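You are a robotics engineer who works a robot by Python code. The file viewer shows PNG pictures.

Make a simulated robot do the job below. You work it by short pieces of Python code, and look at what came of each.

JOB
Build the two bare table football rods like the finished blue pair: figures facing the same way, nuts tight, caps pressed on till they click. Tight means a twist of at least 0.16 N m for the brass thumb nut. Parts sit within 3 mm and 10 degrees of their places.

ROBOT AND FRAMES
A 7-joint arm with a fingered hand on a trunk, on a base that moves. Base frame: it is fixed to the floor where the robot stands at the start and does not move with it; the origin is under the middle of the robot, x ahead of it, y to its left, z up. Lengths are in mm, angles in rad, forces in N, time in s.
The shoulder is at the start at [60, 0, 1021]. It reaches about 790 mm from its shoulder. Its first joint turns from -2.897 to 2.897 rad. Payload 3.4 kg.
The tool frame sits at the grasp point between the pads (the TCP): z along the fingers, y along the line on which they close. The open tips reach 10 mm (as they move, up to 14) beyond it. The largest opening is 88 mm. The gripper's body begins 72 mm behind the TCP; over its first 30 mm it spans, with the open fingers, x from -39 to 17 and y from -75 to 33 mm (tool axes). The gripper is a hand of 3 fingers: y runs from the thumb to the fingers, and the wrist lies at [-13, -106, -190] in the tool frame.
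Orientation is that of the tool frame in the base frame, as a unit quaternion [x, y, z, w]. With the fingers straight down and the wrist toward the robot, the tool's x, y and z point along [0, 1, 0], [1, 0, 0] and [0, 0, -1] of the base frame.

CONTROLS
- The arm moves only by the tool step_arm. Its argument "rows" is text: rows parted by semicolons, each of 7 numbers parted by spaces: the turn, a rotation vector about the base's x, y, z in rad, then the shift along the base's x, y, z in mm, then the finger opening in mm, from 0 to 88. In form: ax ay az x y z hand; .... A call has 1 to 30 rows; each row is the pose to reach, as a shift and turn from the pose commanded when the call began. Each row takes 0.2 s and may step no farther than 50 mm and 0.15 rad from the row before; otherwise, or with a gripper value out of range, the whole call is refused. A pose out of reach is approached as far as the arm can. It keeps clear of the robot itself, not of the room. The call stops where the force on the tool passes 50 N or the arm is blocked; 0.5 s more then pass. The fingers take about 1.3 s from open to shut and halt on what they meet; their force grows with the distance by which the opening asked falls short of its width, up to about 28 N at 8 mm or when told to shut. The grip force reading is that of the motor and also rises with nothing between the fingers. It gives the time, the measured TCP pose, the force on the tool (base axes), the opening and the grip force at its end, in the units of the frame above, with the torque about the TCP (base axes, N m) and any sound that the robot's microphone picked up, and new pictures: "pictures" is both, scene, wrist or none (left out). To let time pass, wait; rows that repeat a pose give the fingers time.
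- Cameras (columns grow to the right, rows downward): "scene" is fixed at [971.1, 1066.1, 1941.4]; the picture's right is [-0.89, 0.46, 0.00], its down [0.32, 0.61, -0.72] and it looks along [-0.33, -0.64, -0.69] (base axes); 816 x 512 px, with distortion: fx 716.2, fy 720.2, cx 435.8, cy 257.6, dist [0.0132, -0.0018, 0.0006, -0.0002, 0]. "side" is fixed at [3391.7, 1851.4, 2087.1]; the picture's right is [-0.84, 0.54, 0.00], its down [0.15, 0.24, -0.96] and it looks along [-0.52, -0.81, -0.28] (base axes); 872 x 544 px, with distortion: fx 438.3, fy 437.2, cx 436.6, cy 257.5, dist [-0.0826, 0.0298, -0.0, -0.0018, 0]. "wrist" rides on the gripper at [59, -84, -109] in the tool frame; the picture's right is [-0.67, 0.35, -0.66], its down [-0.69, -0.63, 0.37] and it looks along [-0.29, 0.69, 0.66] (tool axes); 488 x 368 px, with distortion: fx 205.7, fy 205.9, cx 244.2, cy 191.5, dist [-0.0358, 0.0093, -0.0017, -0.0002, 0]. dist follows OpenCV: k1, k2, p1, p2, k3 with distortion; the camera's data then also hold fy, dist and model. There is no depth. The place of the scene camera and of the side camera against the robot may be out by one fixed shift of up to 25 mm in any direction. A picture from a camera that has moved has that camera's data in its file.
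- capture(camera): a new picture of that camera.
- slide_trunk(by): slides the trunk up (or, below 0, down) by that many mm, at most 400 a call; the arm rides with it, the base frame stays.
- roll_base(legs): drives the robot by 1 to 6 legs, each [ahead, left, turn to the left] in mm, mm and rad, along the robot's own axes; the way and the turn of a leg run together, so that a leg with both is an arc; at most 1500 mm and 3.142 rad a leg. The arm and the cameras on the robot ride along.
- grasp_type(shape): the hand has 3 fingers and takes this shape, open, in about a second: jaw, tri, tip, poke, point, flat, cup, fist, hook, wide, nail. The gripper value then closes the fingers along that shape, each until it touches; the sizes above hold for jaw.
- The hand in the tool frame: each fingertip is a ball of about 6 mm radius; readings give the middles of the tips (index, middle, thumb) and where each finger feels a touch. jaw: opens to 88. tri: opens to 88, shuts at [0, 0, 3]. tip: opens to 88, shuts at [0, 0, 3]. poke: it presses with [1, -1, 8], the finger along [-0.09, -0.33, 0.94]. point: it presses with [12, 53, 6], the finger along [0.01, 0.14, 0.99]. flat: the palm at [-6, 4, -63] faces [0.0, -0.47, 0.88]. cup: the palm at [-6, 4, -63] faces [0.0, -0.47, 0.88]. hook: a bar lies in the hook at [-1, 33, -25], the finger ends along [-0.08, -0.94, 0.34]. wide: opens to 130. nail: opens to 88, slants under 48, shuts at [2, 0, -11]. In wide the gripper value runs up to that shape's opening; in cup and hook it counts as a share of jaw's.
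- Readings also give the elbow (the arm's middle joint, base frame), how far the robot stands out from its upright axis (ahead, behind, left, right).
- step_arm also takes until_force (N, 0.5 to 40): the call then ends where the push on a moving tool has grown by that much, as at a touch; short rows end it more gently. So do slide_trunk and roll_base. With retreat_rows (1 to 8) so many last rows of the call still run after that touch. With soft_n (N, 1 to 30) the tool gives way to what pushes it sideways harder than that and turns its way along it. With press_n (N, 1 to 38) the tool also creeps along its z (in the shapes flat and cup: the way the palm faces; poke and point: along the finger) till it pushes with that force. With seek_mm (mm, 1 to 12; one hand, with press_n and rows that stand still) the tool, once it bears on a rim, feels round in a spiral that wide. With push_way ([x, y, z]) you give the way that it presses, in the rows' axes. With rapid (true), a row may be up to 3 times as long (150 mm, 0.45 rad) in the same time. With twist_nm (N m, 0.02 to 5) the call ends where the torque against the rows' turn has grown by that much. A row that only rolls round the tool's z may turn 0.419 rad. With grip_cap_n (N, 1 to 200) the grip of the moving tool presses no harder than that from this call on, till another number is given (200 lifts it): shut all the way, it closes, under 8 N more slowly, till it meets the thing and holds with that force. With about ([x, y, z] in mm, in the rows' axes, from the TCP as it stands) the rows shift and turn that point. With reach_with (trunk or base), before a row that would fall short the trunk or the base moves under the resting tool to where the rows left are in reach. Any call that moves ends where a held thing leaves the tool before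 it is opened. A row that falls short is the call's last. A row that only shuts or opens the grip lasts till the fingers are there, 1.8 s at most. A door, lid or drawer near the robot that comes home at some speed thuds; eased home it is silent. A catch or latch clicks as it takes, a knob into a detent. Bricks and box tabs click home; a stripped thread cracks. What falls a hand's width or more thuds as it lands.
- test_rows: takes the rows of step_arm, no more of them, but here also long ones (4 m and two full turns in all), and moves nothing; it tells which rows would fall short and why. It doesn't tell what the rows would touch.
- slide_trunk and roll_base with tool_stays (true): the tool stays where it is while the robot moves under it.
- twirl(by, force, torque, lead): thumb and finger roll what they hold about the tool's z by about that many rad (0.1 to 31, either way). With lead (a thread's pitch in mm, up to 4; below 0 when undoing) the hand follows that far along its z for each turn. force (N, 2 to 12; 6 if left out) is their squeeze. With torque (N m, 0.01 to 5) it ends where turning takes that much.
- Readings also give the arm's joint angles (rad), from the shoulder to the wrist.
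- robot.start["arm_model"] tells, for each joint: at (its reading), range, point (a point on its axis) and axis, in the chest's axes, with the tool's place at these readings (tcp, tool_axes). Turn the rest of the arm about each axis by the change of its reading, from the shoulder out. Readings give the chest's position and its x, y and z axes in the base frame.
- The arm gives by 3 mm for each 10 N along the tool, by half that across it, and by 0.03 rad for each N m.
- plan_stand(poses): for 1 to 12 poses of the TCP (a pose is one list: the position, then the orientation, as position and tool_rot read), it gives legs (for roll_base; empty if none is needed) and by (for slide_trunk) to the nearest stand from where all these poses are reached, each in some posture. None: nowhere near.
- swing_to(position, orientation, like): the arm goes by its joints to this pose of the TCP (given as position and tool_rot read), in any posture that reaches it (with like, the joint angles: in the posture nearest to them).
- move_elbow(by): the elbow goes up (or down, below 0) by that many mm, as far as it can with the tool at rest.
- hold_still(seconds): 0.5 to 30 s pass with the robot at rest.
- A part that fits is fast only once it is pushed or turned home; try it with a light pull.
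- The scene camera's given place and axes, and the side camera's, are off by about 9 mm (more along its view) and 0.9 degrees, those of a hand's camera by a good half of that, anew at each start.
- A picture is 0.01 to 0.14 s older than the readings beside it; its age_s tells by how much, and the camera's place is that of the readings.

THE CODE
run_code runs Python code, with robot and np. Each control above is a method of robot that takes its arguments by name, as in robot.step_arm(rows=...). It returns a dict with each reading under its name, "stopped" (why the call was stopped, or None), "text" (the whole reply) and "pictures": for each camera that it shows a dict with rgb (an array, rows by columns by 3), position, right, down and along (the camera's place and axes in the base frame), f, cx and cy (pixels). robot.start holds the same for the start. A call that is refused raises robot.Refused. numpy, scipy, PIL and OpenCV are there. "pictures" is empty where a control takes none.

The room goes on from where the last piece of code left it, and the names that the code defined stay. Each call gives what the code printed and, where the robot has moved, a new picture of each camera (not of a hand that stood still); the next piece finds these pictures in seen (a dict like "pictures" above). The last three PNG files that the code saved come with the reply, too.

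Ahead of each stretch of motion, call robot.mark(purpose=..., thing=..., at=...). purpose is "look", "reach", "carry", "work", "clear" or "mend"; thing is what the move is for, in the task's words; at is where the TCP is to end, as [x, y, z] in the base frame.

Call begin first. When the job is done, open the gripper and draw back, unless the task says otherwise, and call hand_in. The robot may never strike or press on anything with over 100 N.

Request:
begin()

```text
The code runs in /workdir/runs/start0.
t: 0.0
position: [303.1, -249.3, 969.6]
tool_rot: [0.707, 0.707, 0.0, 0.001]
force: [0.0, 0.4, 0.0]
wrist_torque: [-0.03, 0.03, 0.01]
width: 87.7
finger_force: 0.1
shape: jaw
fingertips: [[5.3, 49.5, 1.9], [-8.8, 50.0, 2.5], [-0.2, -49.9, 1.8]]
joint angles: [0.468, -0.11, -0.595, 2.183, 0.693, 0.84, -1.491]
elbow: [48.7, -16.3, 1283.9]
trunk travel left (down, up): [-494.0, 96.0]
robot x, y, heading: [1.8, -1.9, 0.001]
stands out: [366.0, 245.0, 237.0, 306.0]
chest position: [-1.0, -0.5, 1020.8]
chest axes: [[1.0, 0.0, 0.0007], [0.0, 1.0, -0.0002], [-0.0007, 0.0002, 1.0]]
at 0 s; pictures: scene, wrist, side
```

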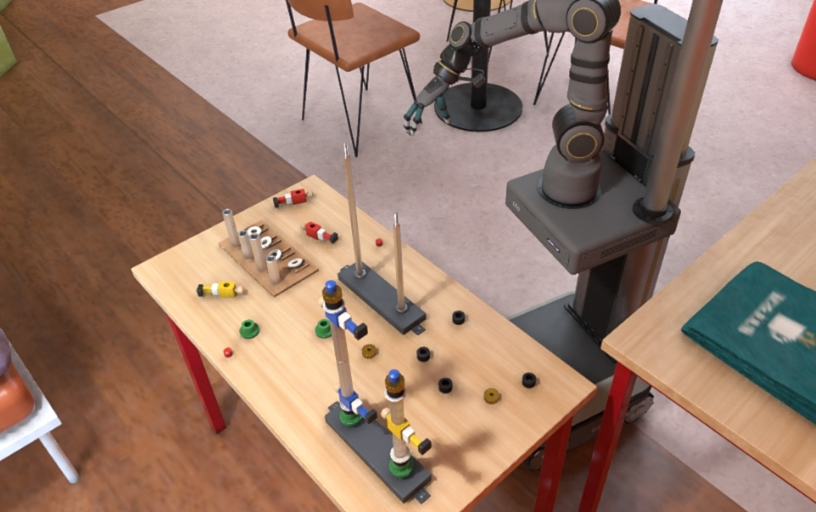

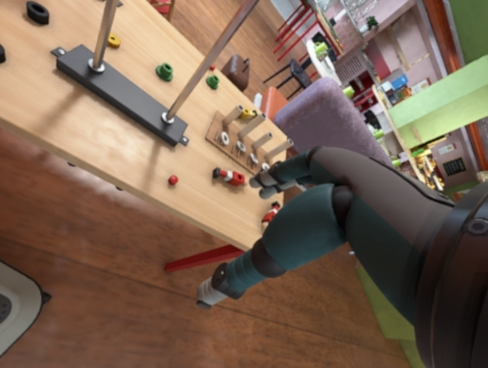

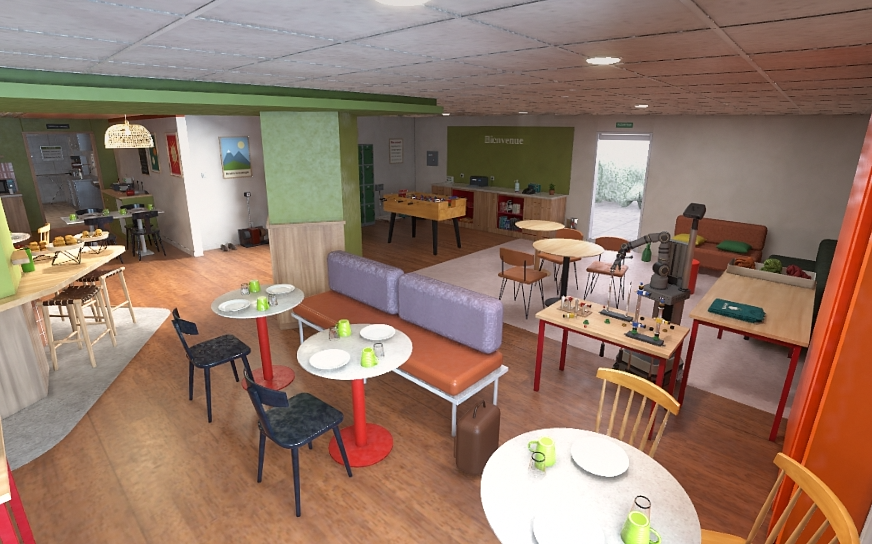

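```python
import numpy as np, cv2
from PIL import Image
st=robot.start
print(st.keys())
for k,v in st['pictures'].items():
    print(k,{a:(b if a!='rgb' else b.shape) for a,b in v.items()})
print(st['arm_model'])
def crop(img,x0,y0,x1,y1,s,name):
    im=Image.fromarray(img[y0:y1,x0:x1]).resize(((x1-x0)*s,(y1-y0)*s),Image.LANCZOS); im.save(name)
sc=st['pictures']['scene']['rgb']
crop(sc,300,265,470,512,5,'a.png')
crop(sc,180,170,400,370,5,'b.png')
crop(sc,320,130,560,420,4,'c.png')
```

```text
dict_keys(['stopped', 'text', 't', 'position', 'tool_rot', 'force', 'wrist_torque', 'width', 'finger_force', 'shape', 'fingertips', 'joint angles', 'elbow', 'trunk travel left (down, up)', 'robot x, y, heading', 'stands out', 'chest position', 'chest axes', 'pictures', 'arm_model'])
scene {'position': array([ 971.1, 1066.1, 1941.4]), 'right': array([-0.8885,  0.4589,  0.    ]), 'down': array([ 0.3161,  0.6121, -0.7248]), 'along': array([-0.3326, -0.644 , -0.6889]), 'f': 716.2, 'cx': 435.8, 'cy': 257.6, 'fy': 720.2, 'dist': array([ 0.0132, -0.0018,  0.0006, -0.0002,  0.    ]), 'model': 'radial', 'age_s': 0.071, 'rgb': (512, 816, 3)}
wrist {'position': array([ 218.7, -191.4, 1076.3]), 'right': array([ 0.348 , -0.6707,  0.6551]), 'down': array([-0.6306, -0.6845, -0.3657]), 'along': array([ 0.6937, -0.2859, -0.6611]), 'f': 205.7, 'cx': 244.2, 'cy': 191.5, 'fy': 205.9, 'dist': array([-0.0358,  0.0093, -0.0017, -0.0002,  0.    ]), 'model': 'radial', 'age_s': 0.047, 'rgb': (368, 488, 3)}
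side {'position': array([3391.7, 1851.4, 2087.1]), 'right': array([-0.8429,  0.5381,  0.    ]), 'down': array([ 0.1517,  0.2376, -0.9594]), 'along': array([-0.5162, -0.8087, -0.2819]), 'f': 438.3, 'cx': 436.6, 'cy': 257.5, 'fy': 437.2, 'dist': array([-0.0826,  0.0298, -0.    , -0.0018,  0.    ]), 'model': 'radial', 'age_s': 0.098, 'rgb': (544, 872, 3)}
{'at': [0.4681, -0.11013, -0.59603, 2.18376, 0.69237, 0.83915, -1.49034], 'range': [[-2.86234, 2.86234], [-1.46608, 2.05949], [-2.56563, 2.56563], [0.03491, 2.56563], [-2.86234, 2.86234], [-2.00713, 2.00713], [-3.00197, 3.00197]], 'point': [[60.6, -0.2, -153.2], [60.7, -0.2, 0.3], [53.1, 3.7, 78.0], [51.8, -17.2, 262.2], [103.3, -106.7, 242.4], [198.2, -263.4, 137.2], [240.3, -263.4, 81.3]], 'axis': [[-0.0007, 0.0002, -1.0], [0.4512, 0.8924, -0.0001], [-0.0974, 0.0494, 0.994], [0.8714, 0.4868, 0.0612], [0.4494, -0.7418, -0.4979], [0.7965, 0.0802, 0.5994], [0.6013, -0.0001, -0.799]], 'slides': [False, False, False, False, False, False, False], 'tcp': [304.0, -250.7, -52.7], 'tool_axes': [[0.0002, 1.0, 0.0], [1.0, -0.0002, -0.0006], [-0.0006, 0.0, -1.0]]}
at 0 s; pictures: a.png, b.png, c.png
```

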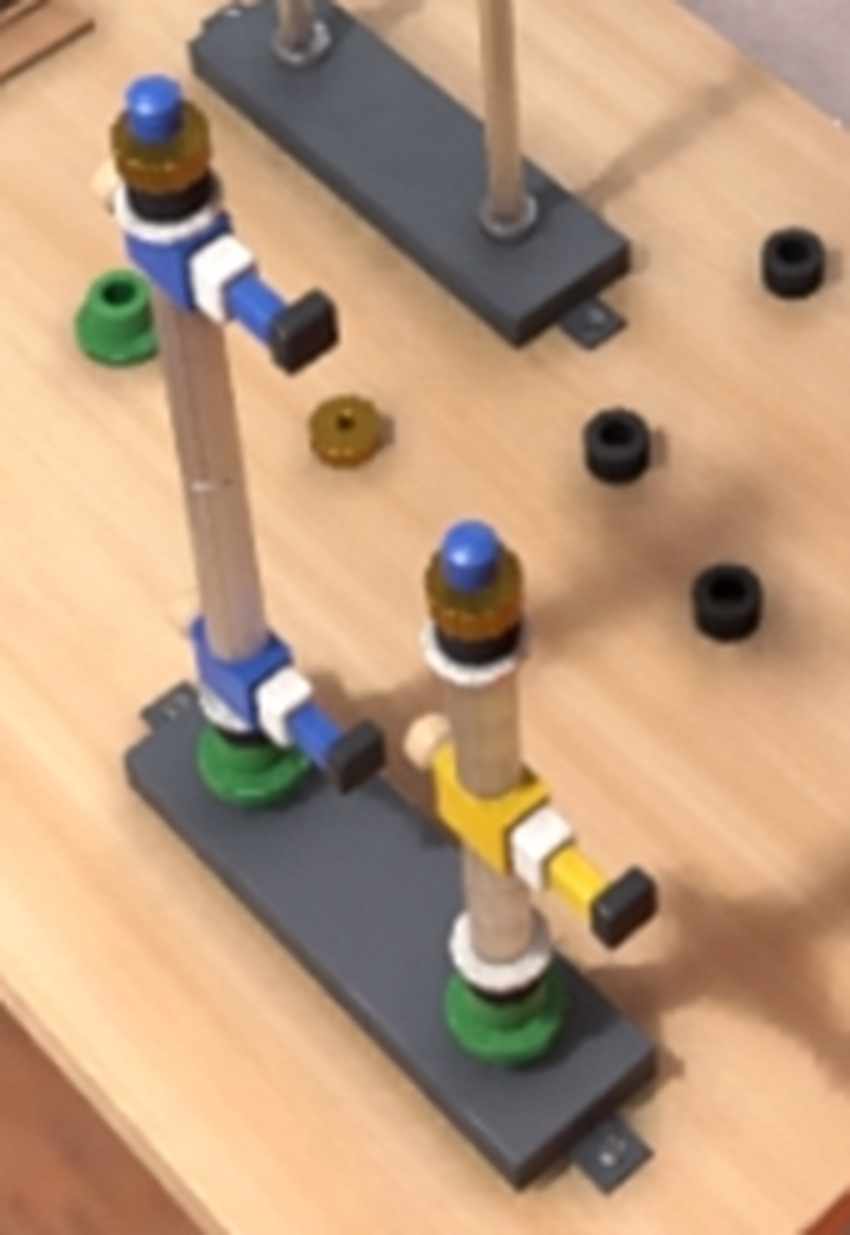

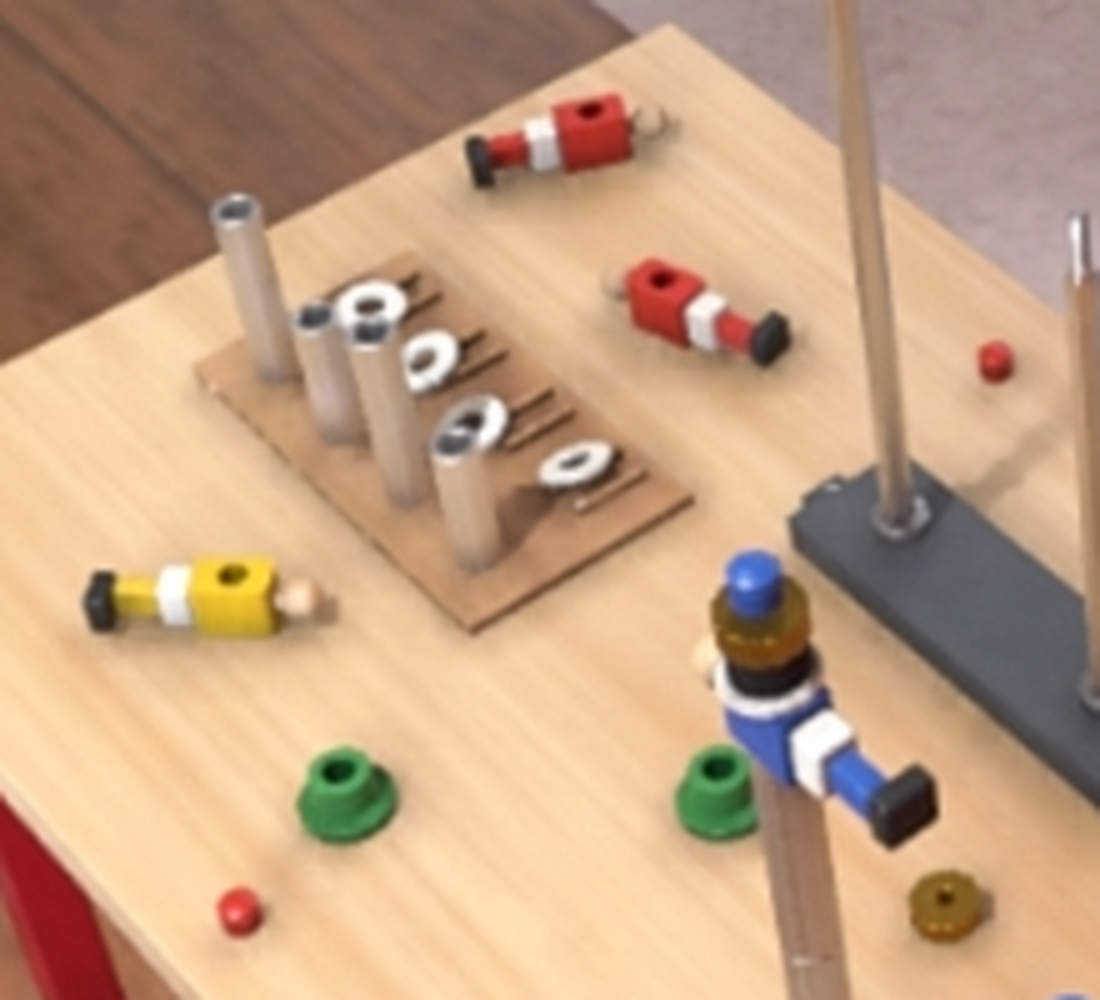

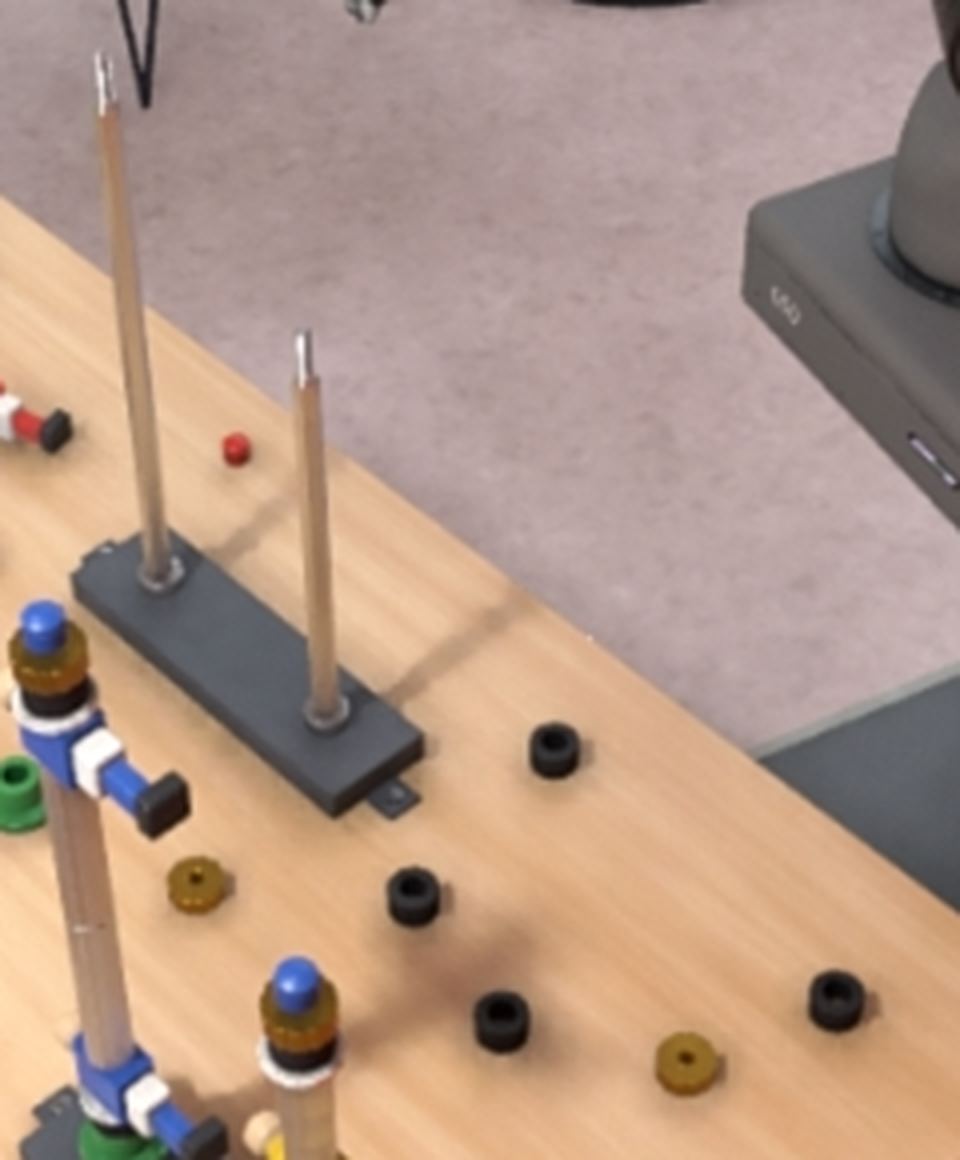

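```python
from scipy.spatial.transform import Rotation as R
def cam_K(c): return np.array([[c['f'],0,c['cx']],[0,c['fy'],c['cy']],[0,0,1.]])
def cam_R(c): return np.array([c['right'],c['down'],c['along']])
def ray(c,u,v):
    p=cv2.undistortPoints(np.array([[[u,v]]],float),cam_K(c),np.array(c['dist']))[0,0]
    d=cam_R(c).T@np.array([p[0],p[1],1.]); return np.array(c['position'],float),d/np.linalg.norm(d)
def onz(c,u,v,z):
    o,d=ray(c,u,v); return o+d*(z-o[2])/d[2]
def proj(c,P):
    P=np.atleast_2d(np.array(P,float)); X=(P-c['position'])@cam_R(c).T
    return cv2.projectPoints(X,np.zeros(3),np.zeros(3),cam_K(c),np.array(c['dist']))[0][:,0]
def tri(rays):
    A=np.zeros((3,3));b=np.zeros(3)
    for o,d in rays:
        M=np.eye(3)-np.outer(d,d);A+=M;b+=M@o
    p=np.linalg.solve(A,b)
    return p,[float(np.linalg.norm(np.cross(p-o,d))) for o,d in rays]
S0=st['pictures']['scene'];W0=st['pictures']['wrist'];D0=st['pictures']['side']
caps=[robot.capture(camera='scene') for i in range(4)]
print(caps[0].keys())
ims=[c['pictures']['scene']['rgb'].astype(float) for c in caps]
print(np.std(ims[0]-ims[1]),np.std(ims[0]-sc))
crop(W0['rgb'],0,0,320,240,4,'a.png')
crop(D0['rgb'],530,220,720,370,6,'b.png')
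```

```text
dict_keys(['stopped', 'text', 'taken', 'pictures'])
1.1175202218612394 1.1184661359292167
at 0 s; pictures: a.png, b.png
```

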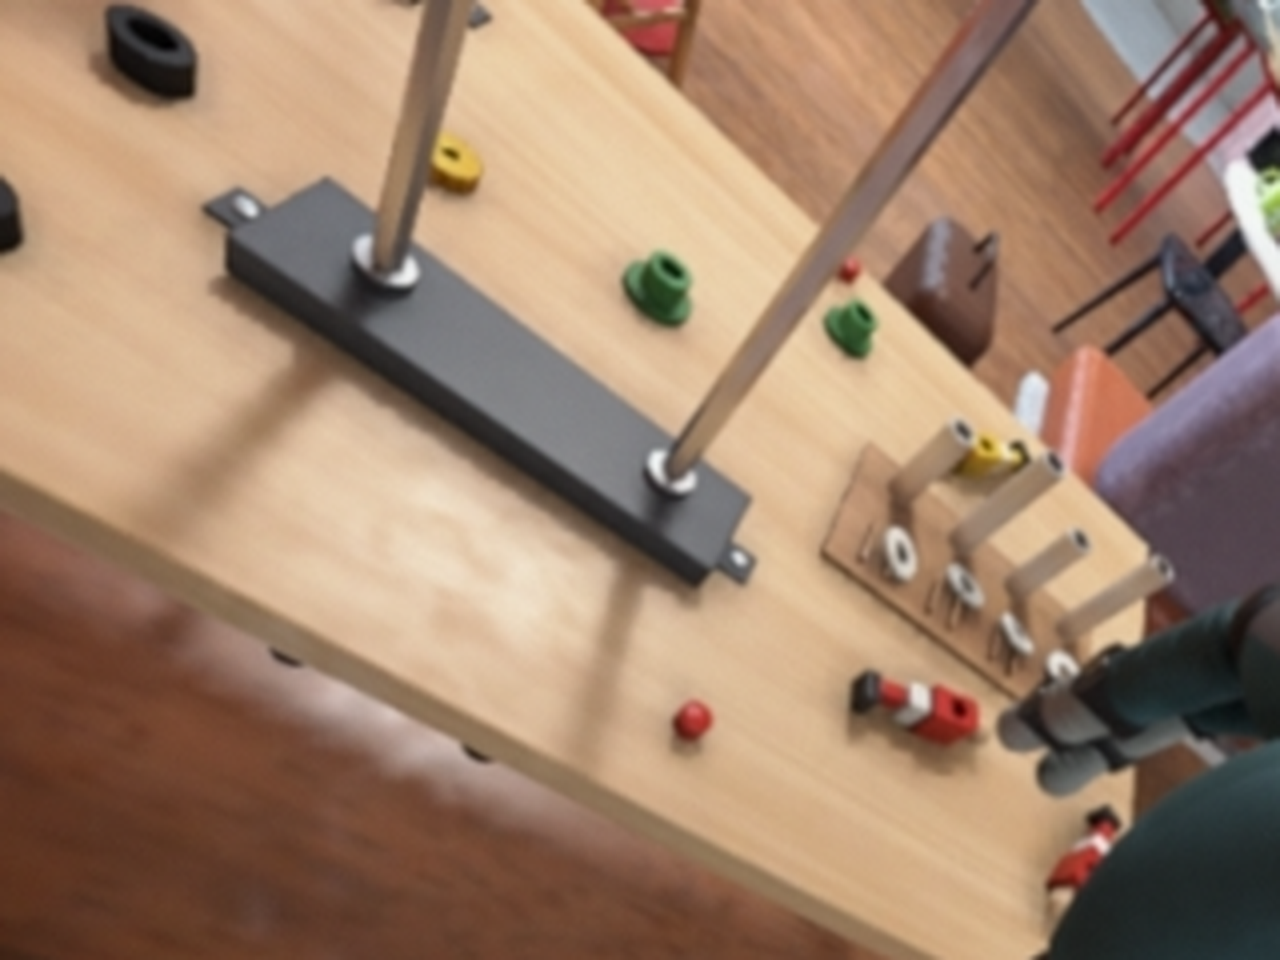

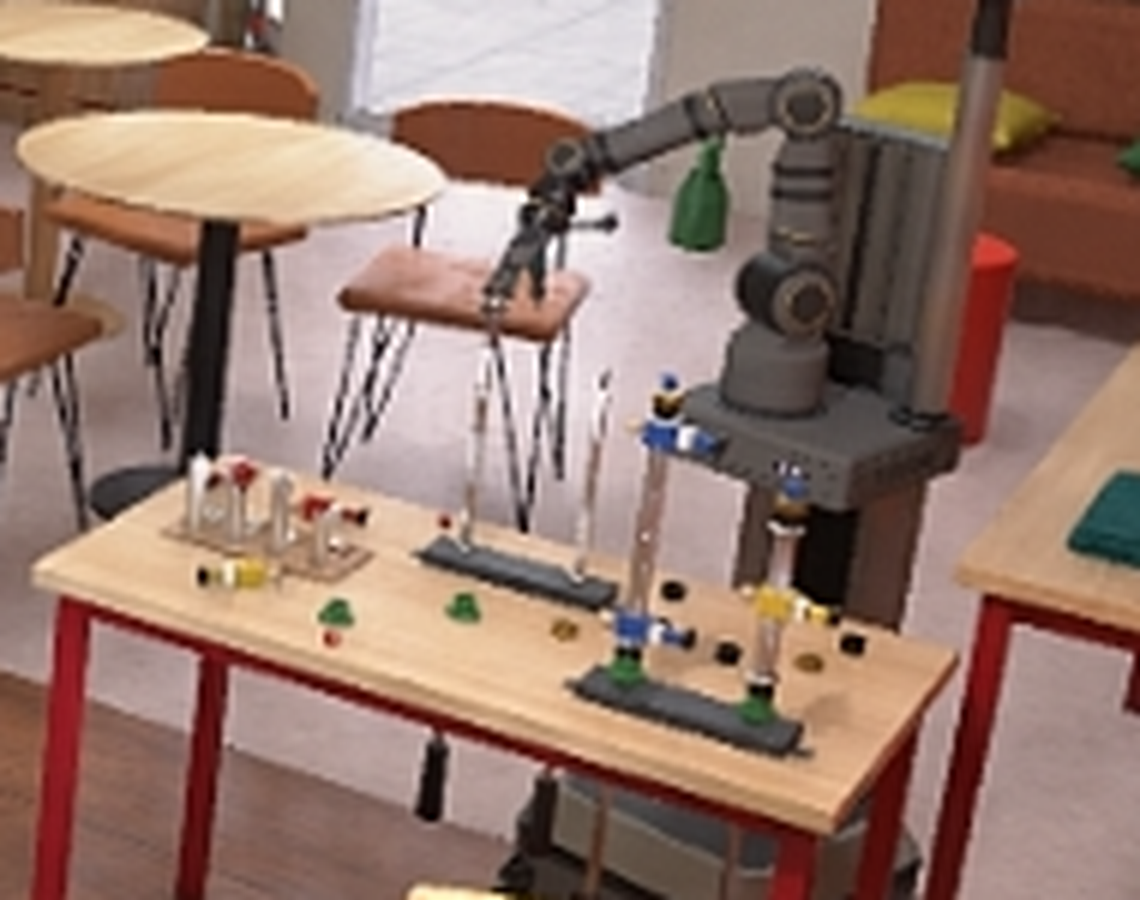

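```python
S=dict(S0); S['rgb']=np.clip(np.mean(ims+[sc.astype(float)],0),0,255).astype(np.uint8)
def px(x0,y0,s,X,Y): return (x0+X/s-0.5,y0+Y/s-0.5)
pairs={
'cap1':(px(180,170,5,995,360),px(0,0,4,692,720)),
'cap2':(px(180,170,5,240,911),px(0,0,4,849,269)),
'green1top':(px(180,170,5,718,767),px(0,0,4,671,267)),
'green2top':(px(180,170,5,338,768),px(0,0,4,864,313)),
'nut1top':(px(300,265,5,345,423),px(0,0,4,451,154)),
'black1top':(px(300,265,5,616,430),px(0,0,4,153,35)),
'screwR':(px(300,265,5,596,320),px(0,0,4,246,207)),
'red1hole':(px(180,170,5,660,277),px(0,0,4,960,708)),
'tubeA':(px(180,170,5,457,443),px(0,0,4,962,433)),
'tubeB':(px(180,170,5,372,329),px(0,0,4,1052,465)),
'tubeC':(px(180,170,5,316,317),px(0,0,4,1080,540)),
'tubeD':(px(180,170,5,236,209),px(0,0,4,1163,568)),
'wA':(px(180,170,5,575,465),px(0,0,4,901,553)),
'rodLbase':(px(180,170,5,902,515),px(0,0,4,673,470)),
'rodSbase':(px(300,265,5,508,212),px(0,0,4,388,260)),
'trayc1':(px(180,170,5,693,495),px(0,0,4,823,550)),
'trayc2':(px(180,170,5,472,627),px(0,0,4,868,443)),
}
for k,(a,b) in pairs.items():
    p,e=tri([ray(S,*a),ray(W0,*b)]);print(k,p.round(1),np.round(e,1))
```

```text
cap1 [ 478.1 -198.9  711.4] [4.2 4.2]
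cap2 [917.6 -29.4 708.2] [2. 2.]
green1top [705.7   6.2 727.9] [2.6 2.6]
green2top [857.1 -72.1 726.4] [2.9 2.9]
nut1top [641.7 109.5 714. ] [1.4 1.4]
black1top [540.7 173.  722. ] [1.1 1.1]
screwR [516.5 102.7 709.4] [0.5 0.5]
red1hole [ 614.2 -313.6  730.4] [5.3 5.3]
tubeA [ 754.8 -189.7  781.2] [3.7 3.7]
tubeB [ 771.8 -248.5  810.6] [5.3 5.3]
tubeC [ 788.4 -305.7  780.7] [4.4 4.4]
tubeD [ 805.6 -365.2  810.6] [4.6 4.6]
wA [ 696.  -218.7  716.6] [3.4 3.4]
rodLbase [572.2 -97.7 734. ] [2.3 2.3]
rodSbase [532.6  46.9 734.7] [1.2 1.2]
trayc1 [ 649.  -181.5  707.3] [3.8 3.8]
trayc2 [ 773.1 -147.1  705.7] [3.8 3.8]
at 0 s; pictures: none, as the robot has not moved
```

```python
def height_on_axis(c,xy,u,v):
    o,d=ray(c,u,v)
    p,e=tri([(o,d),(np.array([xy[0],xy[1],0.]),np.array([0,0,1.]))]);return p,e
pL=onz(S,*px(180,170,5,902,515),734);pS=onz(S,*px(300,265,5,508,212),734)
print(pL,pS)
print('L top',height_on_axis(S,pL,*px(320,130,4,104,55)),'shoulder',height_on_axis(S,pL,*px(320,130,4,108,112)))
print('S top',height_on_axis(S,pS,*px(320,130,4,304,334)),'shoulder',height_on_axis(S,pS,*px(320,130,4,306,383)))
for nm,uv in dict(c1=(314,175),c2=(132,267),c3=(596,385)).items(): print(nm,onz(S,*uv,704))
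def crop2(img,x0,y0,x1,y1,s,name,gamma=1):
    a=img[y0:y1,x0:x1].astype(float)/255
    a=(a**gamma*255).astype(np.uint8)
    Image.fromarray(cv2.resize(a,None,fx=s,fy=s,interpolation=cv2.INTER_CUBIC)).save(name)
crop2(S['rgb'],310,272,385,440,7,'a.png',0.8)
crop2(S['rgb'],370,360,440,490,9,'b.png',0.8)
crop2(S['rgb'],215,180,345,300,9,'c.png',0.8)
```

```text
[ 573.26779134 -100.26462199  734.        ] [533.05442137  45.34839939 734.        ]
L top (array([ 574.39539738, -100.64680341, 1103.15402339]), [1.1906124550501442, 1.1906124550503419]) shoulder (array([ 574.86193706, -100.80350932, 1068.06206324]), [1.6827656207132635, 1.6827656207131945])
S top (array([ 533.98781493,   44.94986089, 1011.81612639]), [1.0149169805877065, 1.0149169805878129]) shoulder (array([534.09630392,  44.90379987, 979.34765909]), [1.132778882496058, 1.1327788824961265])
c1 [ 526.17438716 -552.02243894  704.        ]
c2 [1055.09803041 -405.21126413  704.        ]
c3 [251.18593053 409.70962906 704.        ]
at 0 s; pictures: a.png, b.png, c.png
```

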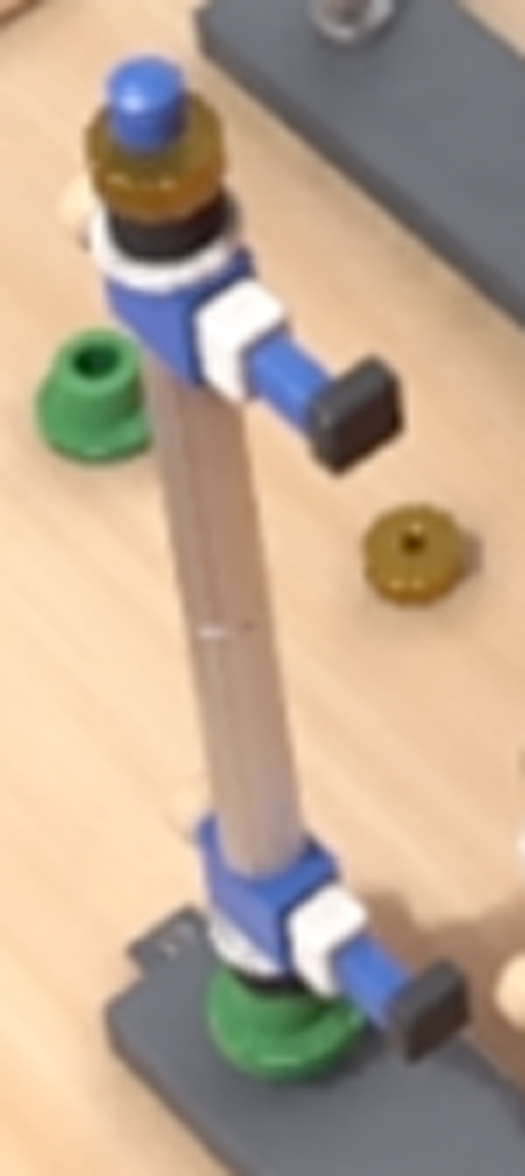

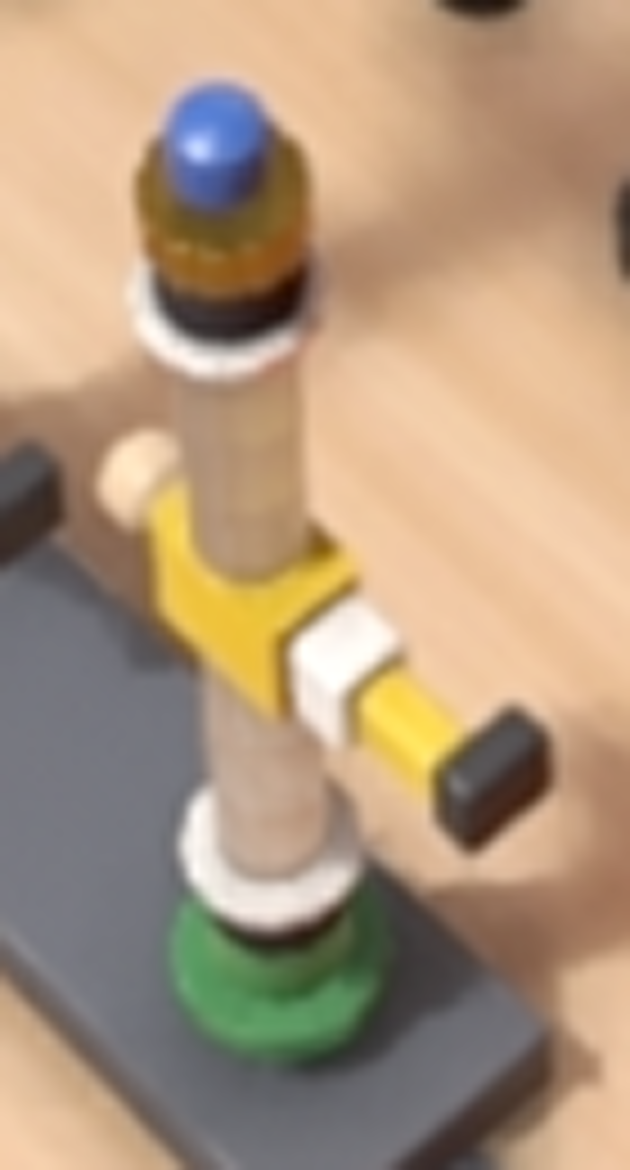

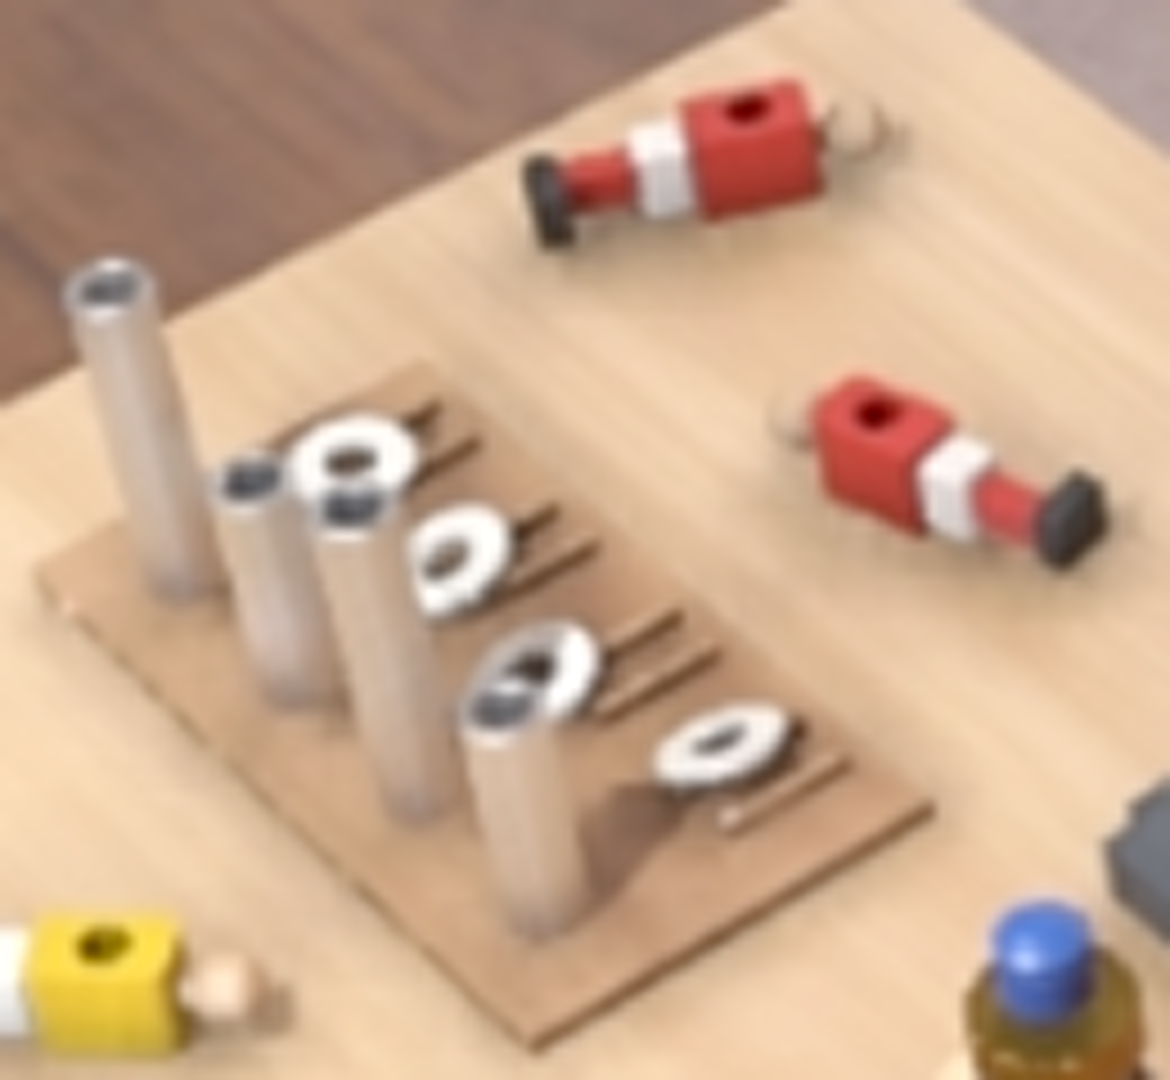

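```python
crop2(S['rgb'],390,0,740,290,3,'a.png',0.7)
crop2(S['rgb'],480,220,720,512,4,'b.png',0.7)
crop2(D0['rgb'],580,190,730,430,5,'c.png',0.7)
r=robot.plan_stand(poses=[[917,-29,715,0.707,0.707,0,0],[573,-100,1130,0.707,0.707,0,0]]);print(r['text'])
r=robot.test_rows(rows="0 0 0 200 0 200 88; 0 0 0 400 250 -200 88");print(r)
```

```text
legs: [[300.0, 0.0, 0.0]]
by: 0.0
{'stopped': None, 'text': 'every row is in reach\nfingertips at the last pose, as now bent (base frame): [[752.0, 4.0, 767.0], [753.0, -10.0, 766.0], [653.0, -1.0, 768.0]]', 'every row is in reach': '', 'fingertips at the last pose, as now bent (base frame)': [[752.0, 4.0, 767.0], [753.0, -10.0, 766.0], [653.0, -1.0, 768.0]], 'pictures': {}}
at 0 s; pictures: scene, wrist, side, a.png, b.png, c.png
```

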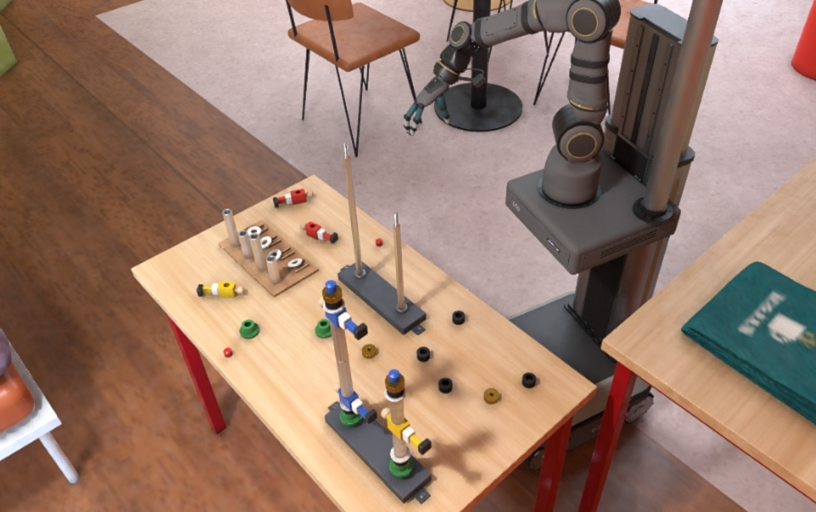

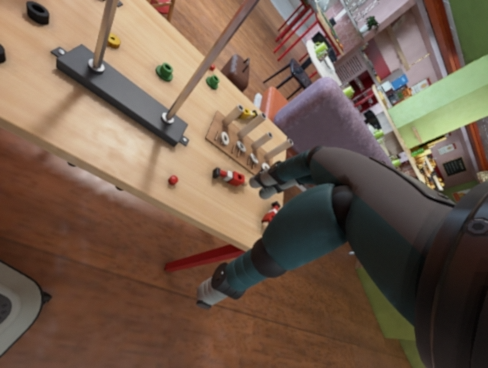

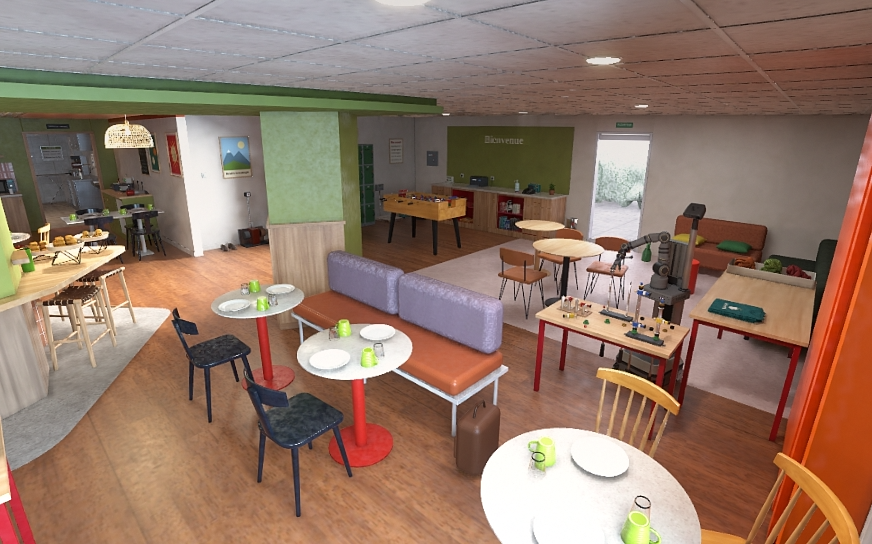

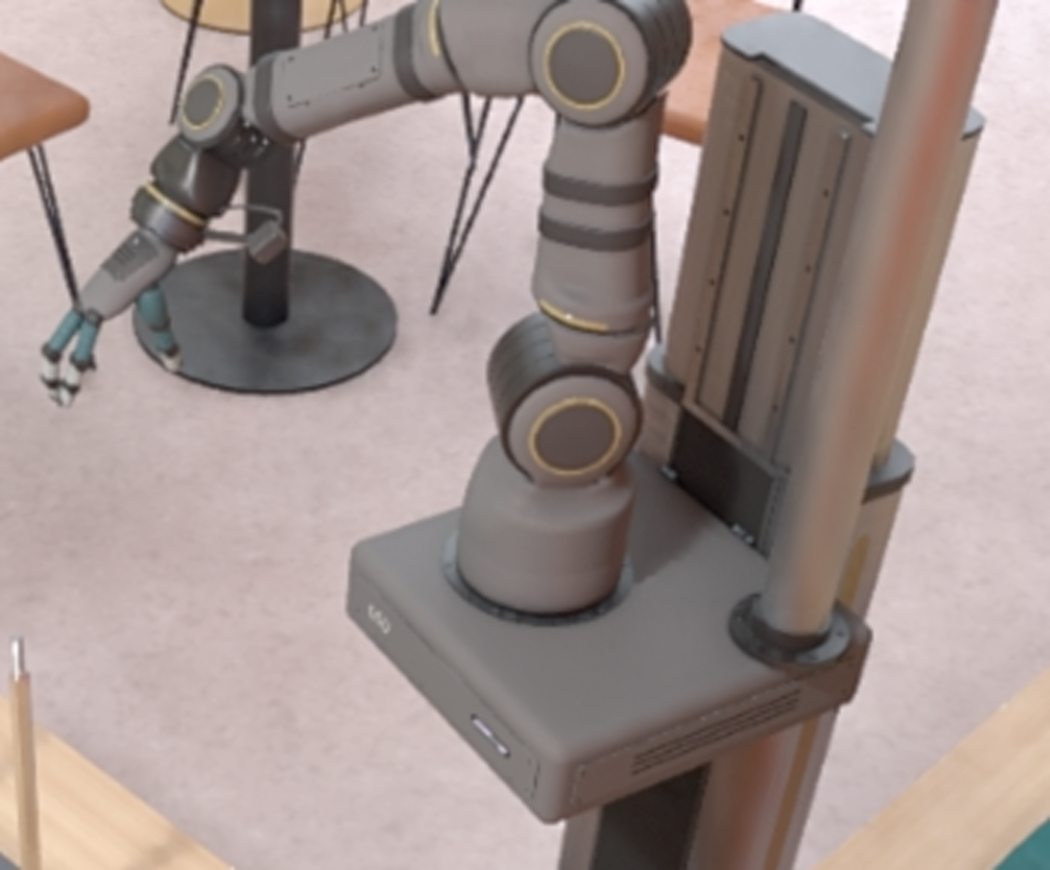

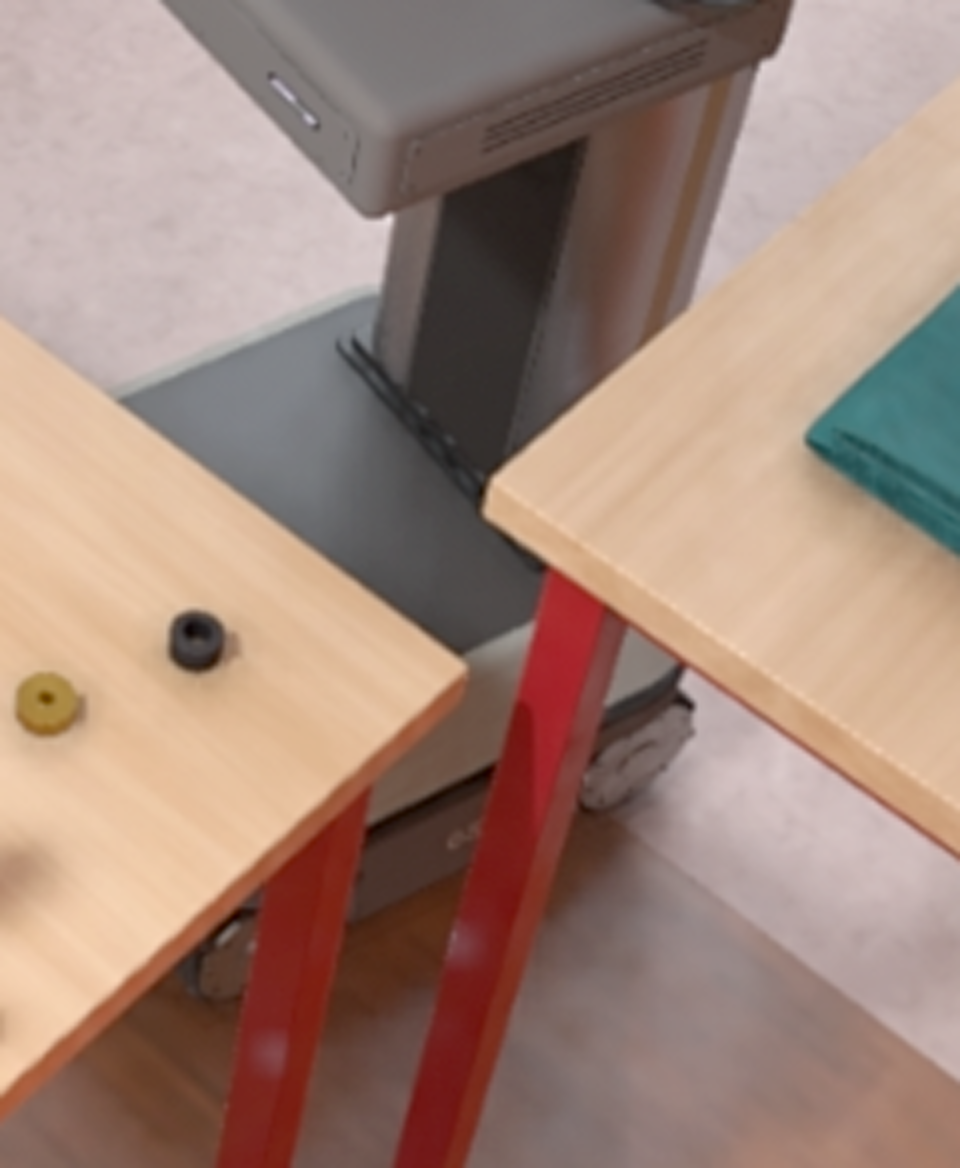

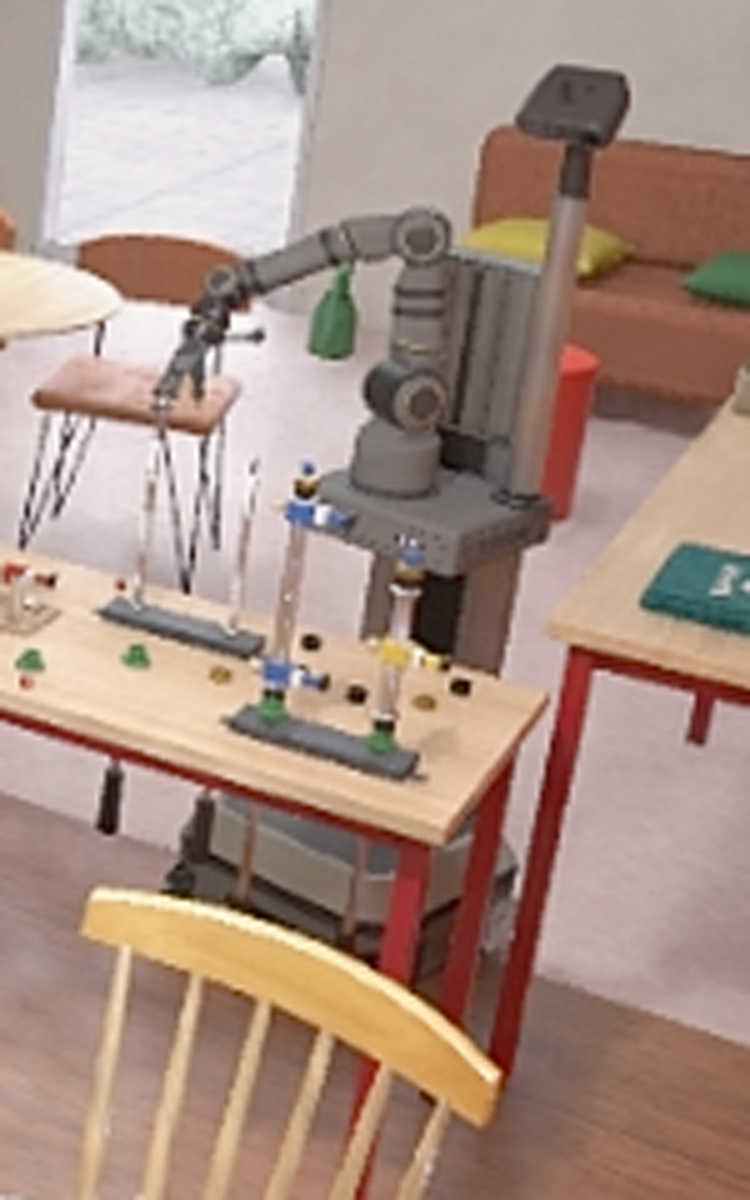

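```python
from scipy.optimize import least_squares
def sym(uvR,uvL):
    f=lambda p: np.r_[proj(S,[p[0],-p[1],p[2]])[0]-uvR,proj(S,[p[0],p[1],p[2]])[0]-uvL]
    r=least_squares(f,[200,150,850]);return r.x.round(0),r.fun.round(1)
print('chest top',sym(px(390,0,3,353,545),px(390,0,3,556,752)))
print('chest bot',sym(px(390,0,3,347,612),px(390,0,3,548,823)))
print('handle L',height_on_axis(D0,pL,*px(580,190,5,105,835)),height_on_axis(D0,pL,*px(580,190,5,115,765)))
print('handle S',height_on_axis(D0,pS,*px(580,190,5,198,865)))
print('base top right edge',[onz(S,*px(480,220,4,120,400),z).round() for z in (250,300,350)])
print('base top left edge',[onz(S,*px(480,220,4,470,660),z).round() for z in (250,300,350)])
print('column',[onz(S,*px(480,220,4,410,390),z).round() for z in (250,300,350)])
ang=np.arctan2(45.35+100.26,533.05-573.27)-np.pi/2; print(np.degrees(ang))
U=np.array([np.cos(ang),np.sin(ang),0]);V=np.array([-np.sin(ang),np.cos(ang),0])
P0={}
for nm,(uv,z) in dict(cap1=(px(180,170,5,995,360),712),cap2=(px(180,170,5,240,911),712),g1=(px(180,170,5,718,767),730),g2=(px(180,170,5,338,768),730),
  n1=(px(320,130,4,196,879),716),n2=(px(320,130,4,686,1058),716),b1=(px(320,130,4,413,884),724),b2=(px(320,130,4,554,738),724),b3=(px(320,130,4,501,1009),724),b4=(px(320,130,4,836,988),724),
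  r1=(px(215,180,9,877,413),734),r1f=(px(215,180,9,1072,520),719),r2=(px(215,180,9,748,108),734),r2f=(px(215,180,9,548,200),719),y=(px(180,170,5,233,573),734),yf=(px(180,170,5,100,601),719),
  tA=(px(215,180,9,502,708),781),tB=(px(215,180,9,354,507),811),tC=(px(215,180,9,252,480),781),tD=(px(215,180,9,110,288),811),
  wA=(px(215,180,9,724,745),718),wB=(px(215,180,9,528,672),718),wC=(px(215,180,9,452,560),718),wD=(px(215,180,9,352,462),718),
  FLbase=(px(310,272,7,285,1015),740),FSbase=(px(370,360,9,278,950),740)).items():
    p=onz(S,*uv,z);P0[nm]=p;print(nm,p.round(0),'uv',round(p@U),round(p@V))
print(pL@U,pL@V,pS@U,pS@V)
print('FL top',height_on_axis(S,P0['FLbase'],*px(310,272,7,145,88)),'FS top',height_on_axis(S,P0['FSbase'],*px(370,360,9,217,125)))
```

```text
chest top (array([139., 146., 824.]), array([ 0.4, -0.4, -0.4,  0.4]))
chest bot (array([137., 149., 749.]), array([ 0.6, -0.6, -0.6,  0.5]))
handle L (array([568.17474842, -92.82639274, 313.90851709]), [9.014784563314418, 9.014784563314612]) (array([567.80870417, -92.28527442, 441.8148715 ]), [9.668072218802317, 9.66807221880218])
handle S (array([527.4033827 ,  54.41943171, 315.48305503]), [10.687275861998469, 10.687275861998527])
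base top right edge [array([  78., -159.,  250.]), array([ 104., -123.,  300.]), array([130., -87., 350.])]
base top left edge [array([-17., 169., 250.]), array([ 13., 195., 300.]), array([ 42., 222., 350.])]
column [array([-131.,  -63.,  250.]), array([-98., -30., 300.]), array([-66.,   3., 350.])]
15.44107310479607
cap1 [ 480. -203.  712.] uv 409 -323
cap2 [919. -28. 712.] uv 878 -272
g1 [707.   5. 730.] uv 683 -183
g2 [859. -72. 730.] uv 808 -298
n1 [643. 110. 716.] uv 649 -65
n2 [465. 335. 716.] uv 537 199
b1 [542. 174. 724.] uv 569 23
b2 [424. 116. 724.] uv 439 -1
b3 [538. 269. 724.] uv 591 116
b4 [376. 338. 724.] uv 452 226
r1 [ 616. -315.  734.] uv 510 -467
r1f [ 578. -263.  719.] uv 487 -407
r2 [ 602. -464.  734.] uv 457 -607
r2f [ 665. -468.  719.] uv 517 -629
y [ 868. -209.  734.] uv 781 -433
yf [ 927. -236.  719.] uv 831 -474
tA [ 757. -195.  781.] uv 678 -390
tB [ 773. -254.  811.] uv 678 -451
tC [ 789. -312.  781.] uv 678 -511
tD [ 806. -371.  811.] uv 678 -572
wA [ 696. -222.  718.] uv 612 -399
wB [ 735. -274.  718.] uv 635 -460
wC [ 739. -328.  718.] uv 625 -513
wD [ 752. -382.  718.] uv 623 -568
FLbase [749. 268. 740.] uv 793 59
FSbase [706. 409. 740.] uv 790 206
525.8803978639501 -249.2764773409158 525.8875930121419 -98.21269256598316
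FL top (array([ 749.87654177,  267.52113682, 1111.99502089]), [0.9456142208252203, 0.945614220825161]) FS top (array([ 706.91479658,  408.9483054 , 1016.85832873]), [0.7562439547424556, 0.7562439547423668])
at 0 s; pictures: none, as the robot has not moved
```

```python
am=st['arm_model'];AT=np.array(am['at']);PT=np.array(am['point']);AX=np.array(am['axis']);RNG=np.array(am['range'])
AX=AX/np.linalg.norm(AX,axis=1)[:,None]
def rotm(a,t):
    K=np.array([[0,-a[2],a[1]],[a[2],0,-a[0]],[-a[1],a[0],0]]);return np.eye(3)+np.sin(t)*K+(1-np.cos(t))*K@K
def fk_raw(q):
    Rm=np.eye(3);t=np.zeros(3);pts=[];axs=[]
    for i in range(7):
        pts.append(Rm@PT[i]+t);axs.append(Rm@AX[i])
        Ri=rotm(AX[i],q[i]-AT[i]);t=t+Rm@(PT[i]-Ri@PT[i]);Rm=Rm@Ri
    return np.array(pts),np.array(axs),Rm@np.array(am['tcp'])+t,Rm@np.array(am['tool_axes']).T
np.set_printoptions(suppress=True,linewidth=160)
for a in fk_raw(np.zeros(7)): print(a.round(3))
```

```text
[[  60.6     -0.2   -153.2  ]
 [  60.687   -0.207    0.3  ]
 [  60.735   -0.182   78.468]
 [  95.125   -0.253  260.637]
 [  60.89    -0.177  360.048]
 [  61.037   -0.254  571.301]
 [  61.091   -0.241  641.281]]
[[-0.001  0.    -1.   ]
 [ 0.     1.     0.   ]
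 [ 0.001 -0.     1.   ]
 [-0.     1.     0.   ]
 [ 0.001 -0.     1.   ]
 [-0.     1.     0.   ]
 [ 0.001 -0.     1.   ]]
[ 90.874  12.442 786.633]
[[-0.    -0.798  0.602]
 [ 1.    -0.    -0.   ]
 [ 0.     0.602  0.798]]
at 0 s; pictures: none, as the robot has not moved
```

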